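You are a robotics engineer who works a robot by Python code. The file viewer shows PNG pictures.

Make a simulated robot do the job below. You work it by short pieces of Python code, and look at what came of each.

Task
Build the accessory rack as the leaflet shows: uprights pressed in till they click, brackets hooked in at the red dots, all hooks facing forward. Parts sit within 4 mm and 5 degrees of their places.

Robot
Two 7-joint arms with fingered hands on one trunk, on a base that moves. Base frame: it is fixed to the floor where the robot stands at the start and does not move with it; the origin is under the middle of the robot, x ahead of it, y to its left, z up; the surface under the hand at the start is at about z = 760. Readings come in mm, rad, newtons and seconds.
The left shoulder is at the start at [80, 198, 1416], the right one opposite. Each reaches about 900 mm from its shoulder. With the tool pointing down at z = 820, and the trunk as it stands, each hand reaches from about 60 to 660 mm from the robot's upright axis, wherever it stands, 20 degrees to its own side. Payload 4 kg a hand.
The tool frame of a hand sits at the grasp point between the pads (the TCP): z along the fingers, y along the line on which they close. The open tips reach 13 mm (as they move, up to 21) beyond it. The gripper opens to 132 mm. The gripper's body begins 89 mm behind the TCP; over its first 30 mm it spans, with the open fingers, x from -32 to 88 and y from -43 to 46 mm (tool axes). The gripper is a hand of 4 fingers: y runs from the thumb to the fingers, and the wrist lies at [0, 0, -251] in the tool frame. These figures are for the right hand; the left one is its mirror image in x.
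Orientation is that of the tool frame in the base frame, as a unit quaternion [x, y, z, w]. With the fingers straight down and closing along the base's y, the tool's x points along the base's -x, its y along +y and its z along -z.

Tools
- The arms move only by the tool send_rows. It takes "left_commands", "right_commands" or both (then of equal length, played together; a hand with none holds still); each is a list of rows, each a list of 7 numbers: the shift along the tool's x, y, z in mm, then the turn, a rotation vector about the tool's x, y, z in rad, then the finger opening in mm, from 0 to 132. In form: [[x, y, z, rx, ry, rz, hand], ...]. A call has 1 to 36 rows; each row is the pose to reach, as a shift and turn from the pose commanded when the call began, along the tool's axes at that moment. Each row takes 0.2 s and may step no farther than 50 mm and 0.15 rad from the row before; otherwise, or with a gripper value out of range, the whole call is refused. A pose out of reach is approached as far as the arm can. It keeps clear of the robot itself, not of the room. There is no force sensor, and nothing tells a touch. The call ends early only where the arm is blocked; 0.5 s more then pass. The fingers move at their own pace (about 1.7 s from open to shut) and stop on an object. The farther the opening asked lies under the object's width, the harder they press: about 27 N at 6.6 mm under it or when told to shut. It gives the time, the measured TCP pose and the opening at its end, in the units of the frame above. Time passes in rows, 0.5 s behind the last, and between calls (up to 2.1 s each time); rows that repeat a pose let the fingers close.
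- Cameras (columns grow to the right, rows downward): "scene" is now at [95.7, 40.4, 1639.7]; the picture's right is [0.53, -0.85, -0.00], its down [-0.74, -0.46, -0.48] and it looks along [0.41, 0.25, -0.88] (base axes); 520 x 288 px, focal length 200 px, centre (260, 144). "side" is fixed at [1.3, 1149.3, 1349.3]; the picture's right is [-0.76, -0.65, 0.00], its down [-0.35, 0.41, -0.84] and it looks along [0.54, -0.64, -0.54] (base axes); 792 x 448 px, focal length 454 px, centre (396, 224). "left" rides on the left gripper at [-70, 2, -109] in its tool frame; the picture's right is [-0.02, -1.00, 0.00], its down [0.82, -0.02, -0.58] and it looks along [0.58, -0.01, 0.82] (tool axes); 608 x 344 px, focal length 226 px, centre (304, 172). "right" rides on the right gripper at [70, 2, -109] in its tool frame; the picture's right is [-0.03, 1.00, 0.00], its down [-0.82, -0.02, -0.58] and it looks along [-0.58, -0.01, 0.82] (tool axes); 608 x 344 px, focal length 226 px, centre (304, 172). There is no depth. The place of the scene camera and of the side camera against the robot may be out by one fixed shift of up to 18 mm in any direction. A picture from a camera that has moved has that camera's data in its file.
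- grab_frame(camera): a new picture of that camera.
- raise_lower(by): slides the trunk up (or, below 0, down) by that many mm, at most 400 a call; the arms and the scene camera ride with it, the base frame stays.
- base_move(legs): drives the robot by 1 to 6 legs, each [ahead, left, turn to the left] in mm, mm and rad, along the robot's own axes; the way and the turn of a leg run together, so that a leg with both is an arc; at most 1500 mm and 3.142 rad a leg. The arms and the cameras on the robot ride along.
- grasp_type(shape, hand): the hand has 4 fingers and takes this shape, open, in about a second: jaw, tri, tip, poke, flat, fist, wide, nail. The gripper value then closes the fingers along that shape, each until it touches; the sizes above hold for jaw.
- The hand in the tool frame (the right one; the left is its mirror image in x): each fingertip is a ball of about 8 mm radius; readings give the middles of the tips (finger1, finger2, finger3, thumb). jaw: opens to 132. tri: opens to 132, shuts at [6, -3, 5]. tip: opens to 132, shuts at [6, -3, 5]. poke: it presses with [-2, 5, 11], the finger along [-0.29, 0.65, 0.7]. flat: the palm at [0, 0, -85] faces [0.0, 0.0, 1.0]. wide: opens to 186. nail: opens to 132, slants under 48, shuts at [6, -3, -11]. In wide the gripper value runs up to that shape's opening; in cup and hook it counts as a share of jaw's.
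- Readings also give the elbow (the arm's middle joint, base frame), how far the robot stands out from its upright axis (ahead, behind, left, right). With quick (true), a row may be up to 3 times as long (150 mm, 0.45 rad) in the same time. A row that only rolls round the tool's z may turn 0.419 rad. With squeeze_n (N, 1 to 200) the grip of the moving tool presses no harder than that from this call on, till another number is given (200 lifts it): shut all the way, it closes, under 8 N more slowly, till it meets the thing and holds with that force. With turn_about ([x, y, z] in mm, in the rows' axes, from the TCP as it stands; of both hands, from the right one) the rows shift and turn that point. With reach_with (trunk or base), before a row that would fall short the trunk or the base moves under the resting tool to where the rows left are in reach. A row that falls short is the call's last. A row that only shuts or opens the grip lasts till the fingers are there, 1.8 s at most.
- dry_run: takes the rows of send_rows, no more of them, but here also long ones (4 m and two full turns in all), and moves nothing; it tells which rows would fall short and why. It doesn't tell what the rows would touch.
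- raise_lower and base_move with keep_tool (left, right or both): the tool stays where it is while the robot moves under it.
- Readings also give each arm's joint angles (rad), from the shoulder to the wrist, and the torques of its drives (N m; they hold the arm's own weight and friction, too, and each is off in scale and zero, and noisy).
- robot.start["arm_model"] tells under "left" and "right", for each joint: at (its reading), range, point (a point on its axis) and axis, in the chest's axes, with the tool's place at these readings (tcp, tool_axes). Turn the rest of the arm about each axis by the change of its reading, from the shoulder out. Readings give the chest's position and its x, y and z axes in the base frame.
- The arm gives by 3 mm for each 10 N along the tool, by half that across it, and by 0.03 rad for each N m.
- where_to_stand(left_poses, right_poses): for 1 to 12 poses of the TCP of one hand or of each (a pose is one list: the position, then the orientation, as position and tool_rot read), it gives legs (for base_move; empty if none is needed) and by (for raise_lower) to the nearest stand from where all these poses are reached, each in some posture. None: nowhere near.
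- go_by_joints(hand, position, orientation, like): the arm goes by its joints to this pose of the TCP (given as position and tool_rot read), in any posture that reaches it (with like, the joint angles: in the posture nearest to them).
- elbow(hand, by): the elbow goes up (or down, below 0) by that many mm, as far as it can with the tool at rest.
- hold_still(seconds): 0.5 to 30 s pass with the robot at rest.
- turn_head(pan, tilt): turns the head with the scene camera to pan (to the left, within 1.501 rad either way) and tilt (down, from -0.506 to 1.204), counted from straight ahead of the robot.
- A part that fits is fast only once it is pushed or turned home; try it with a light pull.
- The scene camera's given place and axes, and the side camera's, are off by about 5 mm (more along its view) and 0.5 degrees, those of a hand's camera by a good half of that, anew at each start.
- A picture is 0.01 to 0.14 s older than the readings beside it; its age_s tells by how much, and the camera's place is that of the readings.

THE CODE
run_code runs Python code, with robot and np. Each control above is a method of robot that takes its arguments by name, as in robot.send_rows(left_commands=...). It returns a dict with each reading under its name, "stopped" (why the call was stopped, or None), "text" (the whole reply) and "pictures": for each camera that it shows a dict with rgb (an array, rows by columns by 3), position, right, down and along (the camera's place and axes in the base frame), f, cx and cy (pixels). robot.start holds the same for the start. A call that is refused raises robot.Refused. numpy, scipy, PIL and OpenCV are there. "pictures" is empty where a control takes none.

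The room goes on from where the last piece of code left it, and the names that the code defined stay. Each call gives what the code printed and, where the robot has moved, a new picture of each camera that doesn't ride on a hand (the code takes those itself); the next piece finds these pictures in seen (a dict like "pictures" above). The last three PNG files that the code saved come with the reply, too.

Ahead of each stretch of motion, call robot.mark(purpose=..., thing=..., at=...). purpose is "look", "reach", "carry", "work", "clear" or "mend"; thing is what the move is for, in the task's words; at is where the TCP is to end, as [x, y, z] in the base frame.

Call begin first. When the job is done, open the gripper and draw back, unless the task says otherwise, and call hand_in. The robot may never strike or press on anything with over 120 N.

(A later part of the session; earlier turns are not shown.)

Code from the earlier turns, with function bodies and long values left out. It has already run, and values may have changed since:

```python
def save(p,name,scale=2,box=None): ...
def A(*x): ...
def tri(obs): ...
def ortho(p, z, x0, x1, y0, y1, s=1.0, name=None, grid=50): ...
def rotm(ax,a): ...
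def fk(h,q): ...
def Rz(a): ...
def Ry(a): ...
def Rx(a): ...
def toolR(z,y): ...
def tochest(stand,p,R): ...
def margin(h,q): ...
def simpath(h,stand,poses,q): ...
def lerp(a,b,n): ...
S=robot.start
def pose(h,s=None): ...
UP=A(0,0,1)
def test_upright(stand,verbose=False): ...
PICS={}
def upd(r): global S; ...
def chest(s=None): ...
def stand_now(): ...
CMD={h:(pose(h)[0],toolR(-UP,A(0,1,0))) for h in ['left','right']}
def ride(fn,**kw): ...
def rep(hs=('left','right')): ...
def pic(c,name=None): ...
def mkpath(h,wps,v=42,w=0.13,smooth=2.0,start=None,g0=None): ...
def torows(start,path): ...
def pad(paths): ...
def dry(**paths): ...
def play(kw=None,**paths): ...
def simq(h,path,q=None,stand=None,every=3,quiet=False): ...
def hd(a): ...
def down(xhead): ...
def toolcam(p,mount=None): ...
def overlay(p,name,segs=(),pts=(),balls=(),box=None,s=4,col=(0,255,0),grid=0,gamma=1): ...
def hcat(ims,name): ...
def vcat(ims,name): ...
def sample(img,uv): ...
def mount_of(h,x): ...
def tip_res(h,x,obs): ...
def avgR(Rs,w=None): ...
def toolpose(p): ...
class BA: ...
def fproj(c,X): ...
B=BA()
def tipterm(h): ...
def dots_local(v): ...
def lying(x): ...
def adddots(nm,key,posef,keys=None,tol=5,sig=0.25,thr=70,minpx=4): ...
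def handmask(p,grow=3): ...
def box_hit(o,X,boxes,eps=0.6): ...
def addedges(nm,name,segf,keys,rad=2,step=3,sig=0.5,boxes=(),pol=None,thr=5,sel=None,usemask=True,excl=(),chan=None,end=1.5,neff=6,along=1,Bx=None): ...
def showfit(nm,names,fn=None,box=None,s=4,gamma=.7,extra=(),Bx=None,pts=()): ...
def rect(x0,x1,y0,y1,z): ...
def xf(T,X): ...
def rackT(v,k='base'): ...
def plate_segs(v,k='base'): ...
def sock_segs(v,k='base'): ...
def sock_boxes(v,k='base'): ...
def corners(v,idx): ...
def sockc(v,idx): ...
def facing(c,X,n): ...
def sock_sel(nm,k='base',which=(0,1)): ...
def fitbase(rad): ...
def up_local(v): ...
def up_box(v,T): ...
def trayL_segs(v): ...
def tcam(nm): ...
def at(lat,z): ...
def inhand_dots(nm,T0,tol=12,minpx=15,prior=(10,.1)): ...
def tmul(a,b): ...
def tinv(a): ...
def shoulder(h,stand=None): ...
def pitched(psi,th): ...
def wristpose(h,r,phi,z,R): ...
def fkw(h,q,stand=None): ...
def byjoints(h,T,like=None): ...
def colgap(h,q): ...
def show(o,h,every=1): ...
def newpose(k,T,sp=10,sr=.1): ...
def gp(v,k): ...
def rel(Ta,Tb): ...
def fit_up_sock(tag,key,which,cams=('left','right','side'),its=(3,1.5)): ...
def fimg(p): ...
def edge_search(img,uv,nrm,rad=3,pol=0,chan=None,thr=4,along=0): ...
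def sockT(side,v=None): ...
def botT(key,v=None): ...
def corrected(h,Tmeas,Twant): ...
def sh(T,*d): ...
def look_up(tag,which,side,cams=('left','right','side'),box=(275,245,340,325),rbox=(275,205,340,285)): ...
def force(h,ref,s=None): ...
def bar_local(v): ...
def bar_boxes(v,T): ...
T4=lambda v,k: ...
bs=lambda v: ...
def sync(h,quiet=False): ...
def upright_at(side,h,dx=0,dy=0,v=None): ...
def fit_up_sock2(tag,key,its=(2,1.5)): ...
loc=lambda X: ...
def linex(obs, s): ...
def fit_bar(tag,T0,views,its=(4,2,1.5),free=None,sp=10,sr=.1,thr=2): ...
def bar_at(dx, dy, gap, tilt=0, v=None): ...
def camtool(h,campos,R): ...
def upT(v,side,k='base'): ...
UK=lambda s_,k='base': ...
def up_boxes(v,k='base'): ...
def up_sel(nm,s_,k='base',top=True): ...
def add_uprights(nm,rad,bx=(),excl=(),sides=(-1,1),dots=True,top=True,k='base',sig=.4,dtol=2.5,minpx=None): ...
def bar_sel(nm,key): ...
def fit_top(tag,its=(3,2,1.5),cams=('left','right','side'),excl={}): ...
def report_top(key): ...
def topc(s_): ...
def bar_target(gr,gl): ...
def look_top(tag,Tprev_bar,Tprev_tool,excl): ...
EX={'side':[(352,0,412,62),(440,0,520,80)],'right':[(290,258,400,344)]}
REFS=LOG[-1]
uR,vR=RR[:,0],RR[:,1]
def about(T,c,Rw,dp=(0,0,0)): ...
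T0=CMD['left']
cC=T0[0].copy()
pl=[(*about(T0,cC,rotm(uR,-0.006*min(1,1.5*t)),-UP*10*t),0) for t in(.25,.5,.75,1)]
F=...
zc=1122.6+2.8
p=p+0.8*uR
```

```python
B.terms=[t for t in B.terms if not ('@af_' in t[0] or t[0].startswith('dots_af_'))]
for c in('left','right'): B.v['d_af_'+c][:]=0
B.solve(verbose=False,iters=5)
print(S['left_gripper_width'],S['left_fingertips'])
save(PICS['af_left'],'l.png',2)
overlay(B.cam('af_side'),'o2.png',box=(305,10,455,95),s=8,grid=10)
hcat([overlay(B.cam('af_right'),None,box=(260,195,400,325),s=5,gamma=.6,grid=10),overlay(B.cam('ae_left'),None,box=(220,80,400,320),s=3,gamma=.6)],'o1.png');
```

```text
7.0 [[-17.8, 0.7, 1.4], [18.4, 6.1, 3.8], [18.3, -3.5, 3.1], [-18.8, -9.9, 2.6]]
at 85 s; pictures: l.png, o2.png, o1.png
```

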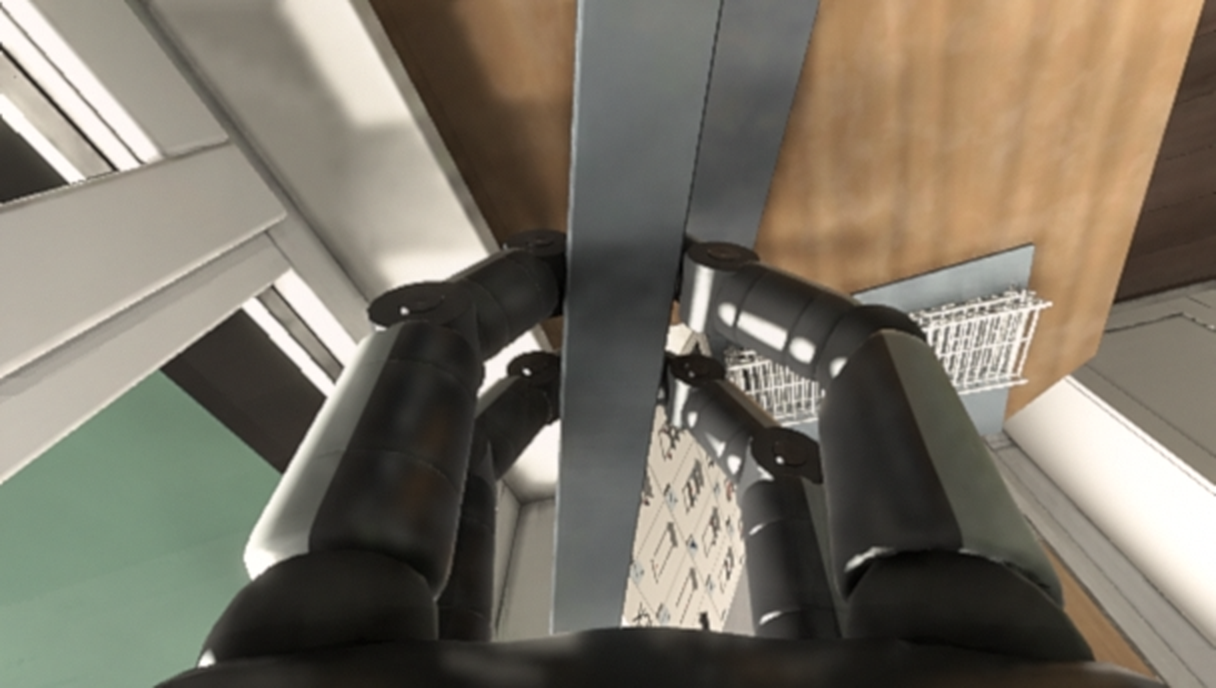

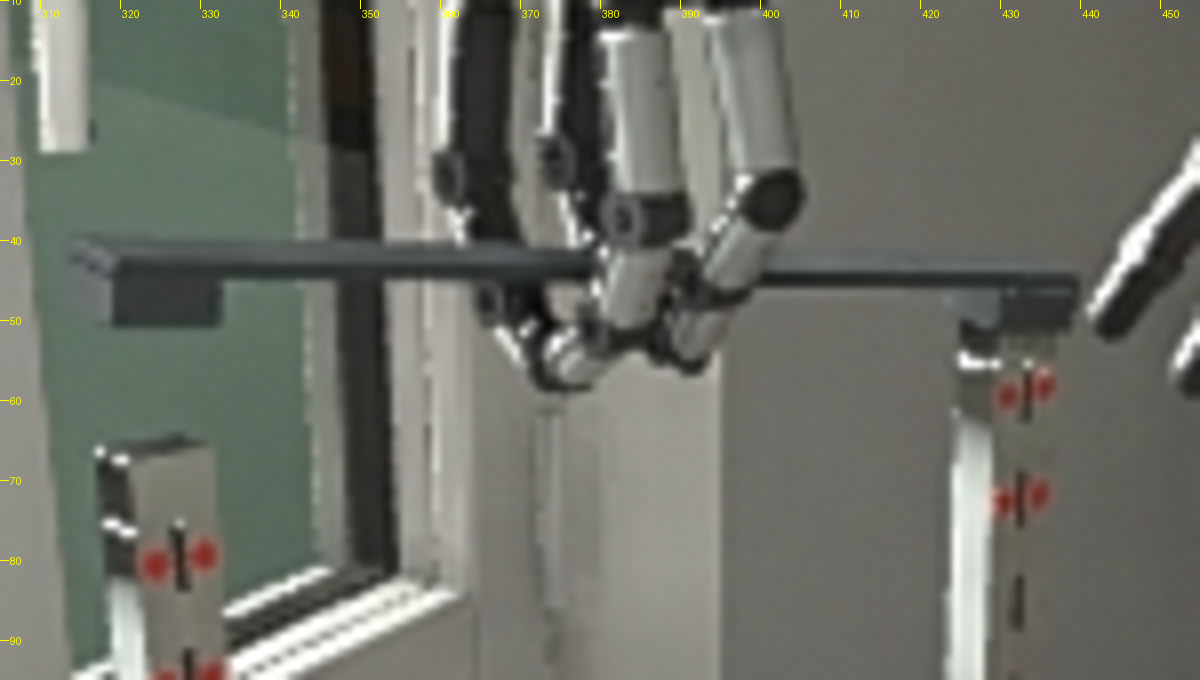

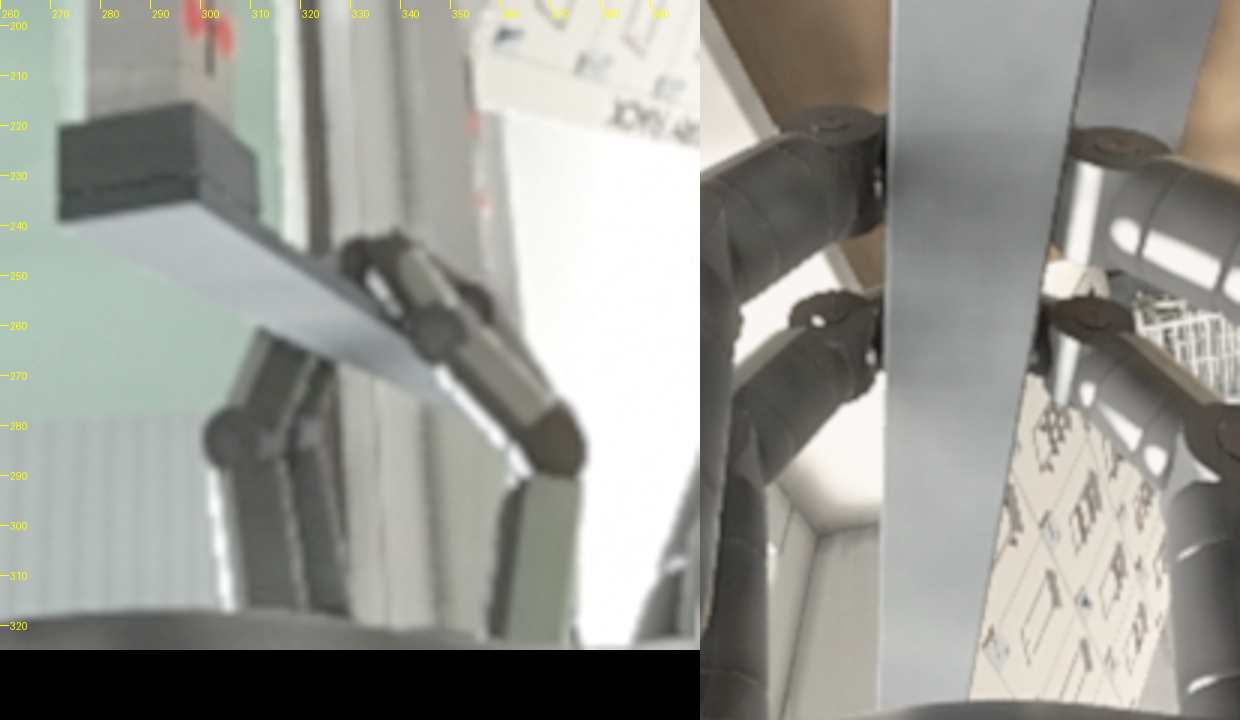

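```python
EX2={'side':[(357,0,408,62),(440,0,520,80)],'right':[(298,262,400,344),(326,238,380,344)]}
newpose('bar_af',bar_target(-9,31),4,.05);fit_top('af',its=(4,3,1.5),excl=EX2);print(rel(B.tool('af_left'),gp(B.v,'bar_af')))
showfit('af_side',['bar_af','UP-1','UP+1'],'o3.png',box=(305,25,455,95),s=8)
Tb=gp(B.v,'bar_af');gl=(xf(Tb,(-150,0,-16.7))-topc(1))[2];print(gl)
robot.mark(purpose='mend',thing='top bar',at=[702,356,1104])
p,R=CMD['left'];dz=(gl-3.5)*168/315
if 20<gl<45:
    play(left=mkpath('left',[dict(p=p-UP*dz,v=4)],smooth=1));print(force('left',REFS),S['left_position'])
    for c in('left','right','side'): pic(c,'ag_'+c)
    newpose('bar_ag',bar_target(-11,3.5),3,.03);EX2['side'][0]=(357,0,408,68);EX2['right']=[(298,252,400,344),(326,228,380,344)];fit_top('ag',its=(3,2,1.5),excl=EX2)
    hcat([overlay(B.cam('ag_right'),None,box=(265,205,375,275),s=6,gamma=.6),showfit('ag_right',['bar_ag','UP-1','UP+1'],box=(265,205,375,275),s=6,gamma=.6)],'o1.png')
    showfit('ag_side',['bar_ag','UP-1','UP+1'],'o2.png',box=(305,25,455,95),s=8)
```

```text
cap -1 (array([ 0.51,  0.83, -8.14]), array([ 0.132, -0.084, -0.011]))
cap 1 (array([ 3.82, -1.71, 31.69]), array([ 0.133, -0.082, -0.002]))
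(array([ -3.24,   1.56, -20.26]), array([ 0.099, -2.998,  0.111]))
31.711255564155408
[-1.9 -0.3  1.6] [701.8, 356.9, 1111.0]
cap -1 (array([ 0.55,  0.6 , -8.81]), array([ 0.033, -0.079, -0.002]))
cap 1 (array([2.67, 0.57, 1.52]), array([ 0.035, -0.077,  0.007]))
at 86 s; pictures: scene, side, o3.png, o1.png, o2.png
```

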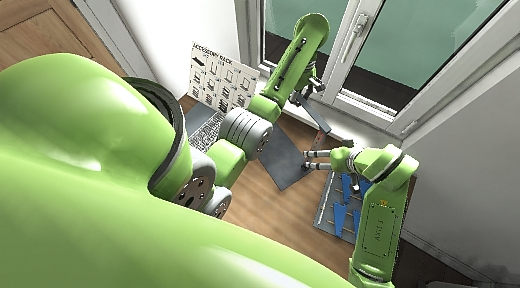

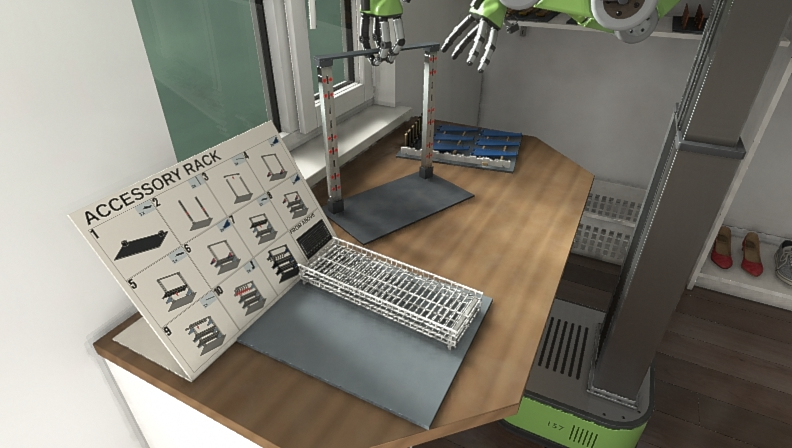

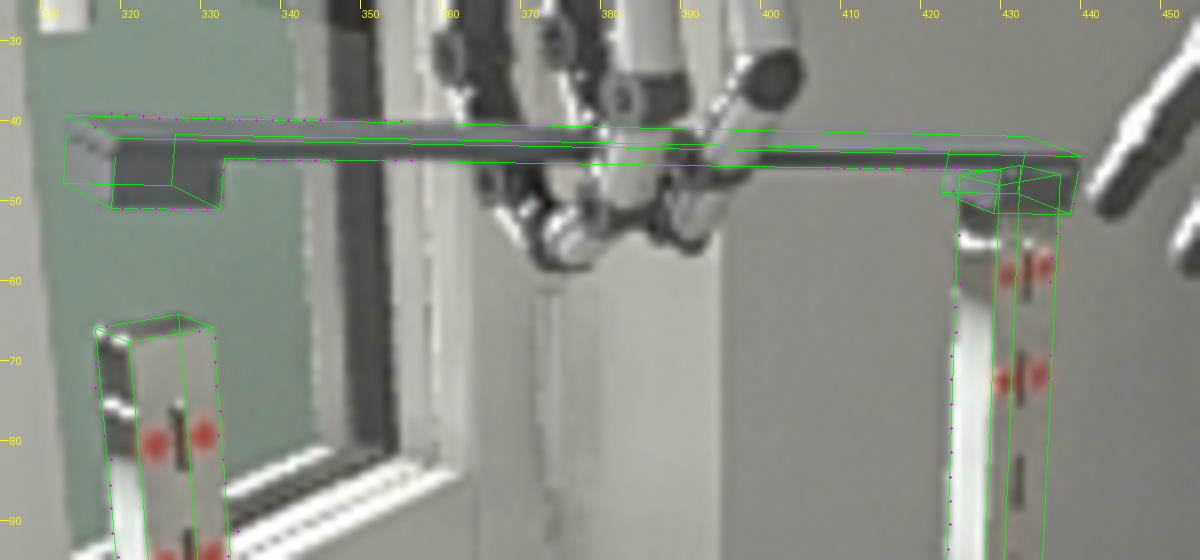

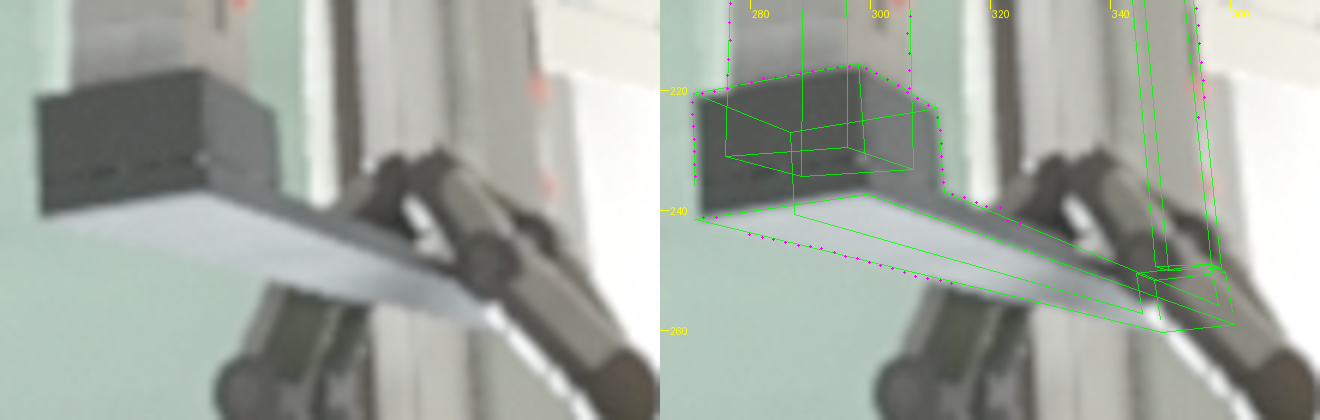

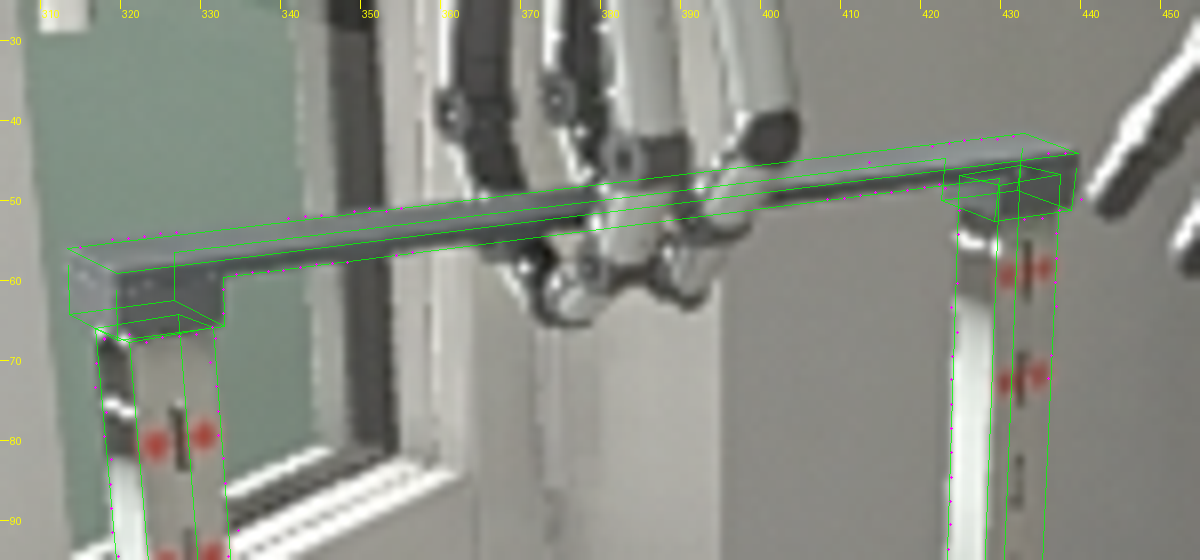

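```python
T0=CMD['left'];Tb=gp(B.v,'bar_ag');cC=xf(Tb,(0,0,-16))
def step(t):
    T=about(T0,cC,rotm(vR,0.065*min(1,1.6*t)));T=about(T,topc(-1),Rz(0.0085*t));return (T[0]-0.3*t*uR-UP*1.4*t,T[1],0)
pl=[step(t) for t in(.25,.5,.75,1)];dr=dry(left=pl)
if 'every row' in dr['text']:
    play(left=pl);rep(['left']);print(force('left',REFS))
    for c in('left','right','side'): pic(c,'ah_'+c)
    newpose('bar_ah',bar_target(-9.5,-.5),3,.03);fit_top('ah',its=(3,2,1.5),excl=EX2)
    hcat([overlay(B.cam('ah_right'),None,box=(265,205,375,275),s=6,gamma=.6),showfit('ah_right',['bar_ah','UP-1','UP+1'],box=(265,205,375,275),s=6,gamma=.6)],'o1.png')
    showfit('ah_side',['bar_ah','UP-1','UP+1'],'o2.png',box=(305,25,455,95),s=8)
```

```text
dry 4 rows: every row is in reach
left fingertips at the last pose, as now bent (base frame): [[699.0, 339.0, 1108.0], [708.0, 374.0, 1105.0], [699.0, 375.0, 1107.0], [689.0, 339.0, 1107.0]]
left at [ 700.2  357.4 1110.8] off [-0.4  0.4  1.5] rot off [-0.004  0.    -0.002] w 6.7 q [-0.01  0.14  1.39  0.38  1.03 -2.58  0.68]
t 87.4 stand [ 205.      34.2      0.245 1431.   ]
[-1.4 -0.5  0.2]
cap -1 (array([ 0.57, -0.03, -8.06]), array([ 0.017, -0.011,  0.009]))
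cap 1 (array([-0.41,  0.04, -2.72]), array([ 0.018, -0.009,  0.02 ]))
at 87 s; pictures: scene, side, o1.png, o2.png
```

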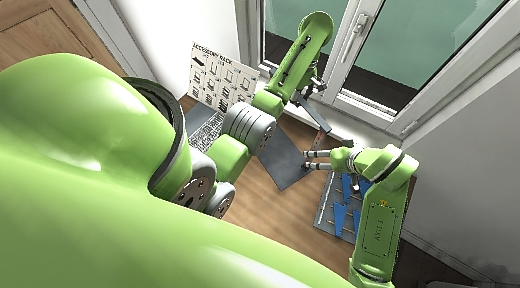

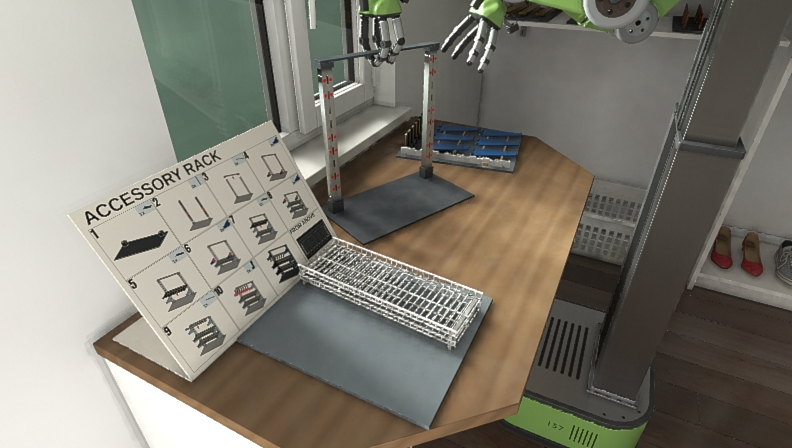

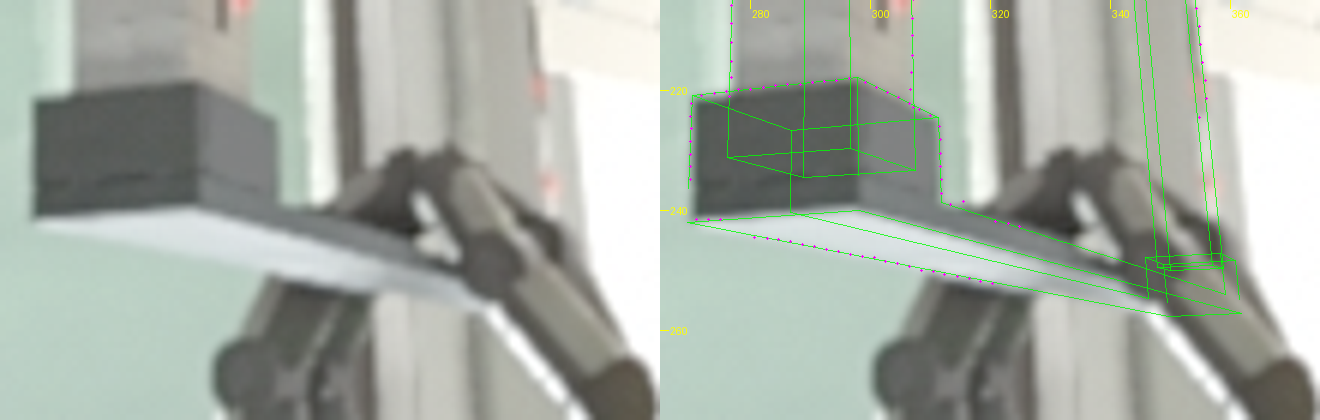

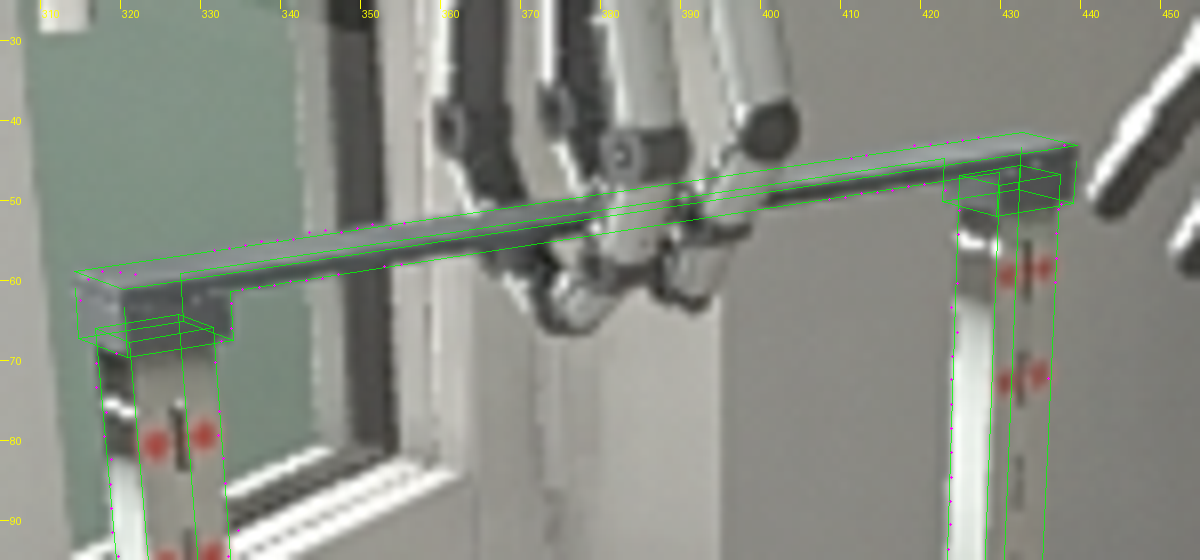

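```python
T0=CMD['left'];cC=xf(gp(B.v,'bar_ah'),(0,0,0))
pl=[(*about(T0,cC,rotm(uR,-0.018*t),-UP*8*t+0.2*uR*t),0) for t in(.25,.5,.75,1)]
play(left=pl);print(force('left',REFS),S['left_position'])
robot.mark(purpose='clear',thing='top bar',at=[690,358,1150])
p,R=CMD['left'];play(left=[(p,R,62)]);print(S['left_gripper_width'])
for c in('left','right','side'): pic(c,'ai_'+c)
EX2={'side':[(350,0,416,72),(440,0,520,80)],'right':[(280,246,400,344),(300,215,390,344)]}
newpose('bar_ai',bar_target(-12,-12),2,.02);fit_top('ai',its=(2,1.5),excl=EX2)
hcat([overlay(B.cam('ai_right'),None,box=(265,205,375,275),s=6,gamma=.6),showfit('ai_right',['bar_ai','UP-1','UP+1'],box=(265,205,375,275),s=6,gamma=.6)],'o1.png')
showfit('ai_side',['bar_ai','UP-1','UP+1'],'o2.png',box=(305,25,455,95),s=8);
```

```text
[-3.5 -1.2  2.1] [701.5, 356.3, 1101.8]
61.3
cap -1 (array([  0.83,   0.26, -12.05]), array([-0.   , -0.005,  0.01 ]))
cap 1 (array([ -0.27,   0.41, -11.72]), array([ 0.001, -0.003,  0.022]))
at 90 s; pictures: scene, side, o1.png, o2.png
```

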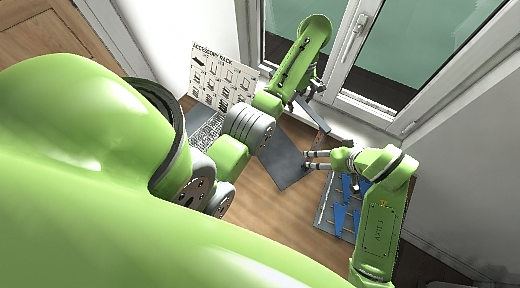

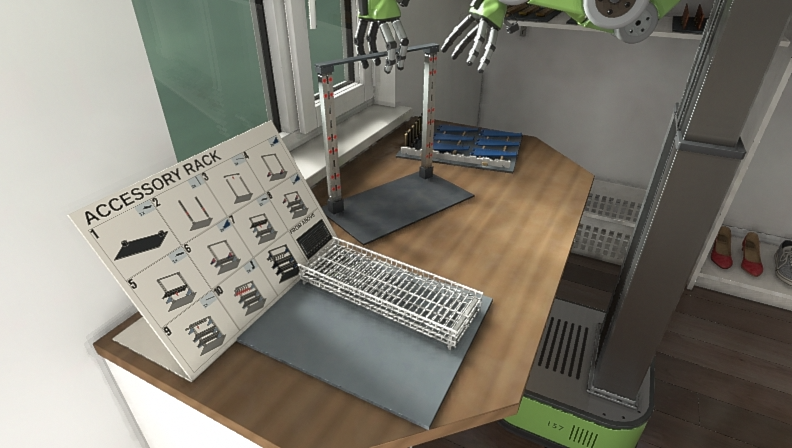

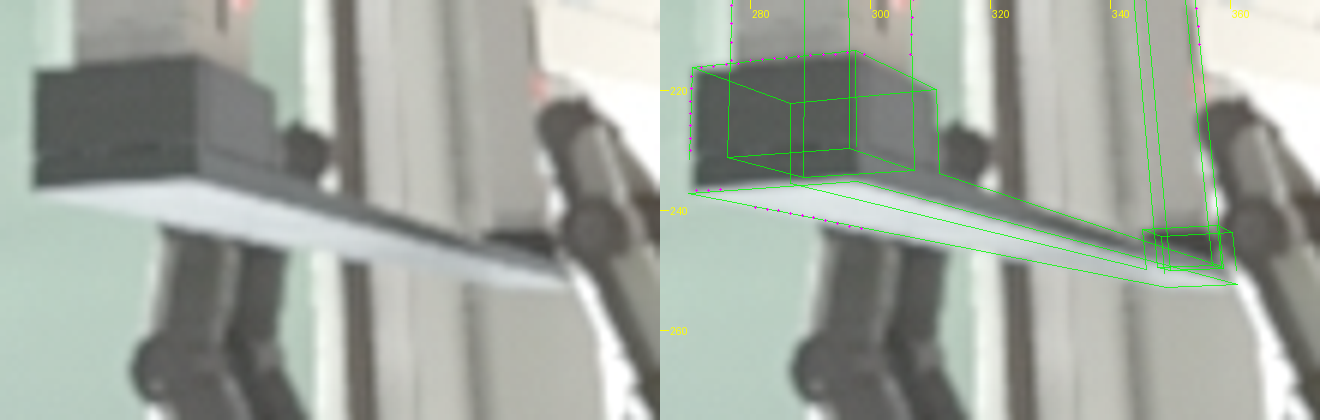

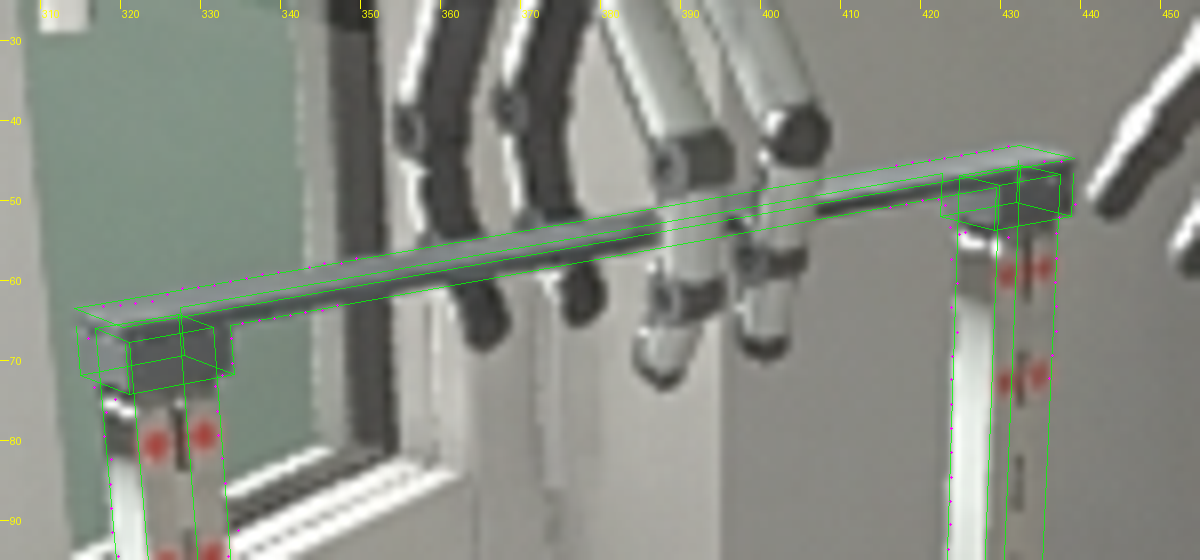

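```python
# keep the bundle small: drop the moving bar's terms
B.terms=[t for t in B.terms if not (t[0].startswith('bar_') or any(f'@{x}_' in t[0] or t[0].startswith(f'dots_{x}_') for x in('z','aa','ab','ac','ad','ag','ah')))]
MOUNT={h:mount_of(h,B.v['m_'+h]) for h in ('left','right')}
for nm in('start_right',): B.usepic(nm)
cc,cbb,c0r,ca=B.cam('c_right'),B.cam('b_right'),B.cam('start_right'),B.cam('a_right')
print(tri([(cc,231/1,30.5),(cbb,149.5,56.5),(c0r,205+762/7,155+577/7)]))
print(tri([(cc,119.5,98.5),(cbb,107,144)]))
ortho(cbb,779,640,900,-130,130,4.5,'o1.png',20)
ortho(cc,779,640,900,-130,130,4.5,'o2.png',20);
```

```text
(array([684.741, -35.181, 780.152]), [0.89, 1.09, 0.64])
(array([805.459,  -7.795, 779.199]), [0.55, 0.55])
at 90 s; pictures: o1.png, o2.png
```

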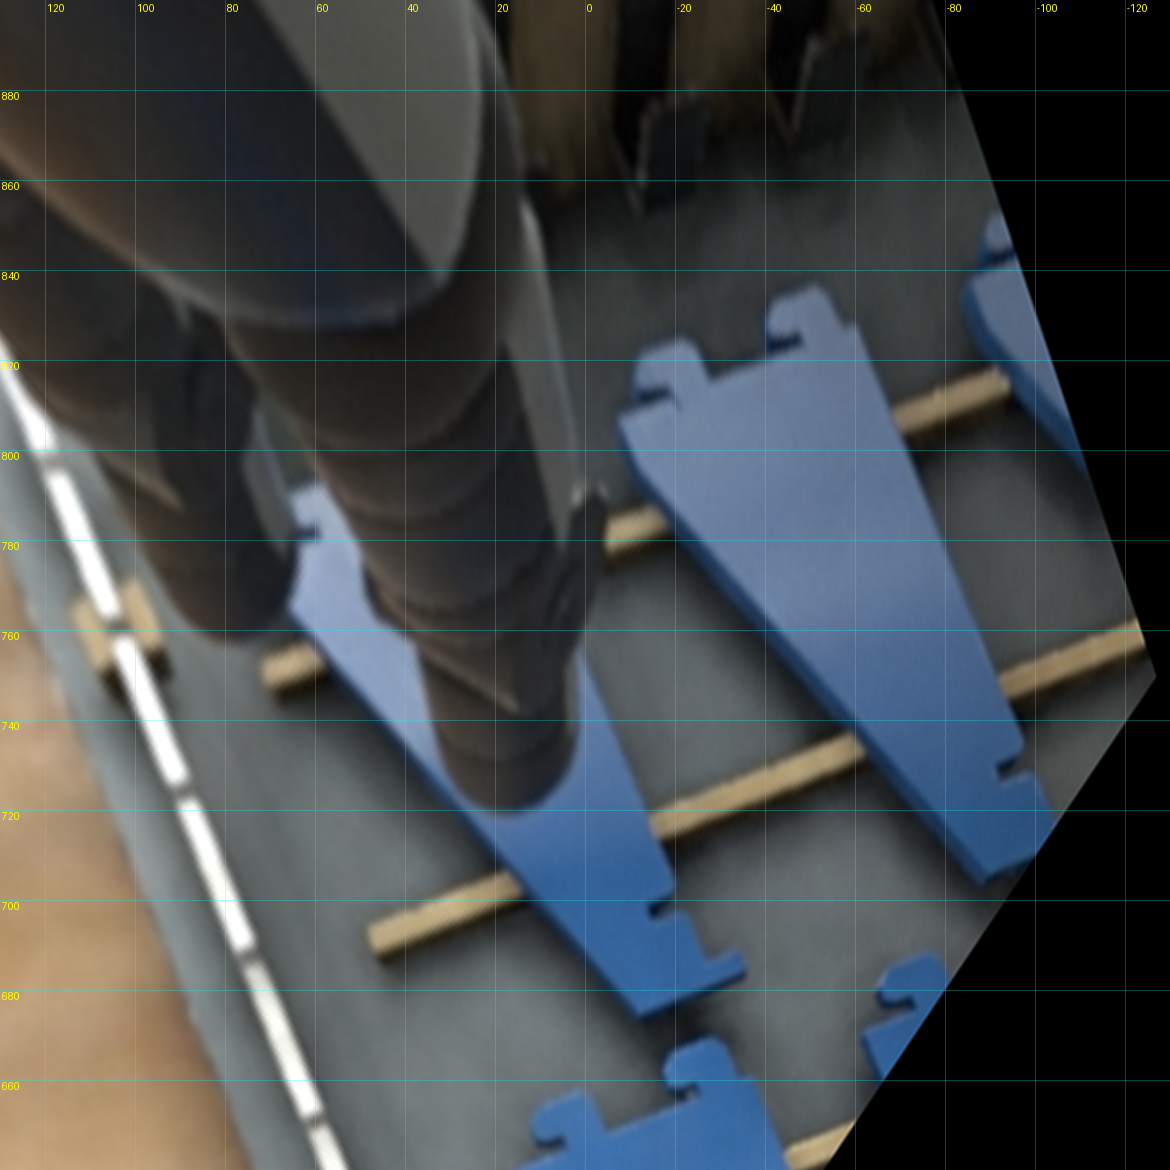

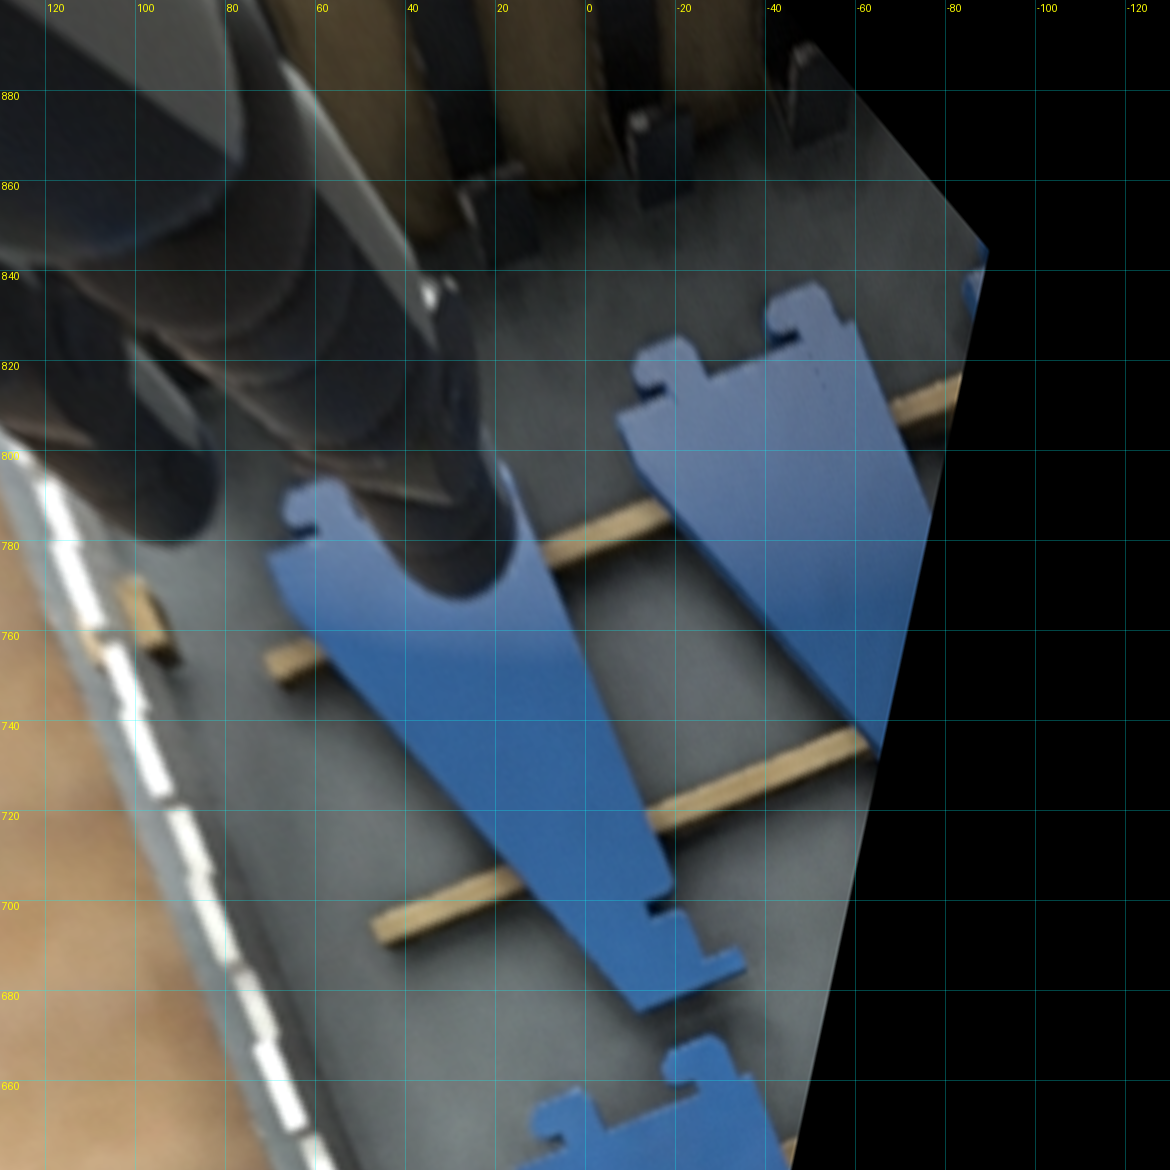

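```python
# L,Hroot,Htip,flat,lipw,liph,notch s,notch w,notch d,tab top,tab h,tab len,neck h,gap,thickness
B.add('kdim',[125.5,56,17,12,4.5,8,103,4.5,6,3,14.5,11,9,2.8,3],[3,2,2,3,1,2,3,1,2,2,2,2,2,1,.6])
def kpoly(v):
    L,H,Ht,fl,lw,lh,ns,nw,nd,t0,th,tl,nh,g,t=v['kdim'];c=2.5;pts=[(0,0),(-ns+nw/2+1,0),(-ns+nw/2,-1),(-ns+nw/2,-nd),(-ns-nw/2,-nd),(-ns-nw/2,-1),(-ns-nw/2-1,0),(-L+lw,0),(-L+lw,lh),(-L,lh),(-L,-Ht),(-fl,-H),(0,-H)]
    for z0 in(-t0-32,-t0):
        pts+=[(0,z0-nh),(g,z0-nh),(g,z0-th+1.5),(g+1.5,z0-th),(tl-c,z0-th),(tl,z0-th+c),(tl,z0-c),(tl-c,z0),(0,z0)]
    return np.array(pts,float)
def k_local(v):
    p=kpoly(v);t=v['kdim'][14]/2;n=len(p);o=[]
    for y in(t,-t): o+=[((p[i][0],y,p[i][1]),(p[(i+1)%n][0],y,p[(i+1)%n][1])) for i in range(n)]
    o+=[((x,t,z),(x,-t,z)) for x,z in p]
    return np.array(o,float)
NK=31
def k_sel(nm,T,skip=(1,4,5,13,14,15,16,17,19,22,23,24,25,26,28),Bx=None):
    """silhouette edges of the plate: per outline edge the near face's if its wall is hidden, else the far face's"""
    c=(Bx or B).cam(nm);o=T[1].T@(c['position']-T[0]);p=kpoly(B.v);sel=[];near=0 if o[1]>0 else NK
    for i in range(NK):
        if i in skip: continue
        a,b=p[i],p[(i+1)%NK];e=b-a;n=A(e[1],-e[0]);vis=n@(o[[0,2]]-a)>0
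        sel.append(i+(NK-near if vis else near))
    return sel
def klying(x): return x[:3],np.c_[hd(x[3]),UP,np.cross(hd(x[3]),UP)]
aK=0.372;uK=hd(aK);vK=np.cross(UP,uK);K0=A(828.5,-60,777.7)
KN={}
for i,row in enumerate(['far','near']):
    for j,col in enumerate(['L','M','R']):
        KN[row+col]=K0-uK*144*i+vK*84.3*(1-j);B.add('K'+row+col,[*KN[row+col],aK],[5,5,3,.05])
BLUE=(-1,0,1)
def k_edges(nm,key,Tf,rad,keys,skip=None,**kw):
    a=dict(rad=rad,step=2,thr=5,chan=BLUE,sig=.4,end=1.2,neff=8);a.update(kw)
    sel=k_sel(nm,Tf(B.v)) if skip is None else k_sel(nm,Tf(B.v),skip)
    return addedges(nm,key,lambda v:xf(Tf(v),k_local(v)),keys+['kdim'],sel=sel,**a)
p=kpoly(B.v);print(len(p),'area',0.5*np.sum(p[:,0]*np.roll(p[:,1],-1)-p[:,1]*np.roll(p[:,0],-1)))
ims=[overlay(B.cam(nm),None,segs=[s for k in KN for s in xf(klying(B.v['K'+k]),k_local(B.v)[:NK])],box=b,s=sc) for nm,b,sc in[('b_right',(0,0,260,200),3),('start_right',(205,175,375,295),4)]]
hcat(ims,'o1.png');
```

```text
31 area 5096.199999999999
at 90 s; pictures: o1.png
```

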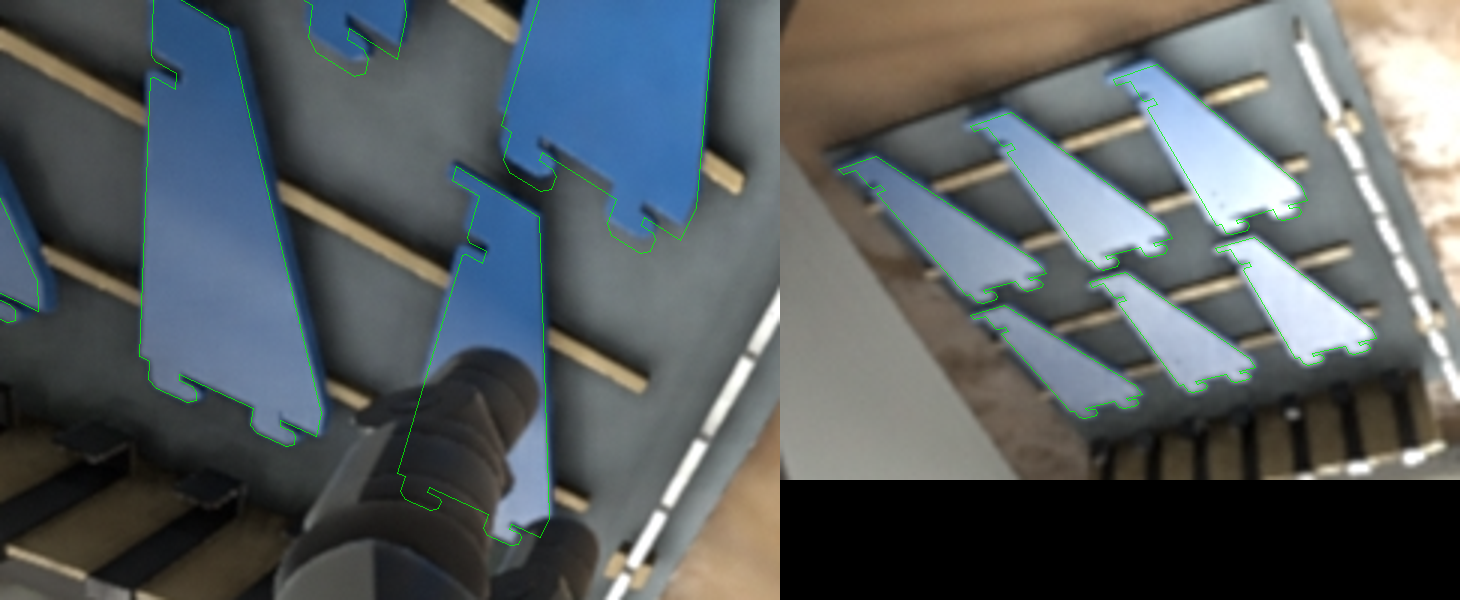

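```python
SKIP=(1,5,14,15,17,19,23,24,26,28)
def k_sel(nm,T,skip=SKIP,mode='near',Bx=None):
    c=(Bx or B).cam(nm);o=T[1].T@(c['position']-T[0]);p=kpoly(B.v);sel=[];near=0 if o[1]>0 else NK
    for i in range(NK):
        if i in skip: continue
        a,b=p[i],p[(i+1)%NK];e=b-a;n=A(e[1],-e[0]);vis=n@(o[[0,2]]-a)>0
        if mode=='hidden' and vis: continue
        sel.append(i+(NK-near if (vis and mode=='sil') else near))
    return sel
def k_edges(nm,key,Tf,rad,keys,skip=SKIP,mode='near',**kw):
    a=dict(rad=rad,step=2,thr=4,chan=BLUE,sig=.4,end=1.2,neff=8,along=0.5);a.update(kw)
    return addedges(nm,key,lambda v:xf(Tf(v),k_local(v)),keys+['kdim'],sel=k_sel(nm,Tf(B.v),skip,mode),**a)
for col in 'LMR': B.v['Knear'+col][:2]-=3.5*uK[:2];B.mu['Knear'+col][:2]-=3.5*uK[:2]
B.add('Kz',[777.7],[3])
KT=lambda k:(lambda v:klying(np.r_[v['K'+k][:2],v['Kz'][0],v['K'+k][3]]))
for rad in(3,2,1.5):
    for nm in('b_right','c_right','a_right','start_right'):
        for k in KN: k_edges(nm,'K'+k,KT(k),min(rad,2) if nm=='start_right' else rad,['K'+k,'Kz'],skip=SKIP if nm in('b_right','c_right') else SKIP+(2,3,4,13,22,16,25,20,29,21,30),sig=.4 if nm!='start_right' else .7)
    B.solve(verbose=False,free=['kdim','Kz']+['K'+k for k in KN]+['d_b_right','d_c_right','d_a_right','d_start_right'],iters=6)
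B.pr('kdim','Kz',*['K'+k for k in KN])
showfit('b_right',['K'+k for k in KN],'o1.png',box=(0,0,260,190),s=5);showfit('c_right',['K'+k for k in KN],'o2.png',box=(40,0,340,170),s=4.5);
```

```text
kdim [124.8139  56.9193  18.0682  11.9979   4.9939   8.1241 102.5055   0.2148   6.       3.0386  14.7316  11.2057   8.7957   2.8      2.9801] +- [0.2009 0.1148 0.1272 0.3161 0.1201 0.1542 0.1977 0.2048 2.     0.0869 0.1045 0.0755 0.1179 1.     0.5971]
Kz [776.7061] +- [0.4495]
KfarL [797.8682  17.6512 777.7      0.3816] +- [0.3581 0.264  3.     0.0015]
KfarM [829.1036 -60.2485 777.7      0.3819] +- [0.4229 0.2788 3.     0.0015]
KfarR [ 860.2273 -138.2494  777.7       0.3808] +- [0.4872 0.4214 3.     0.0045]
KnearL [661.4014 -37.1246 777.7      0.3835] +- [0.2422 0.2439 3.     0.0018]
KnearM [ 692.6223 -114.9463  777.7       0.3814] +- [0.3049 0.3225 3.     0.0026]
KnearR [ 722.9028 -192.8977  777.7       0.3816] +- [0.5257 0.5951 3.     0.0071]
at 90 s; pictures: o1.png, o2.png
```

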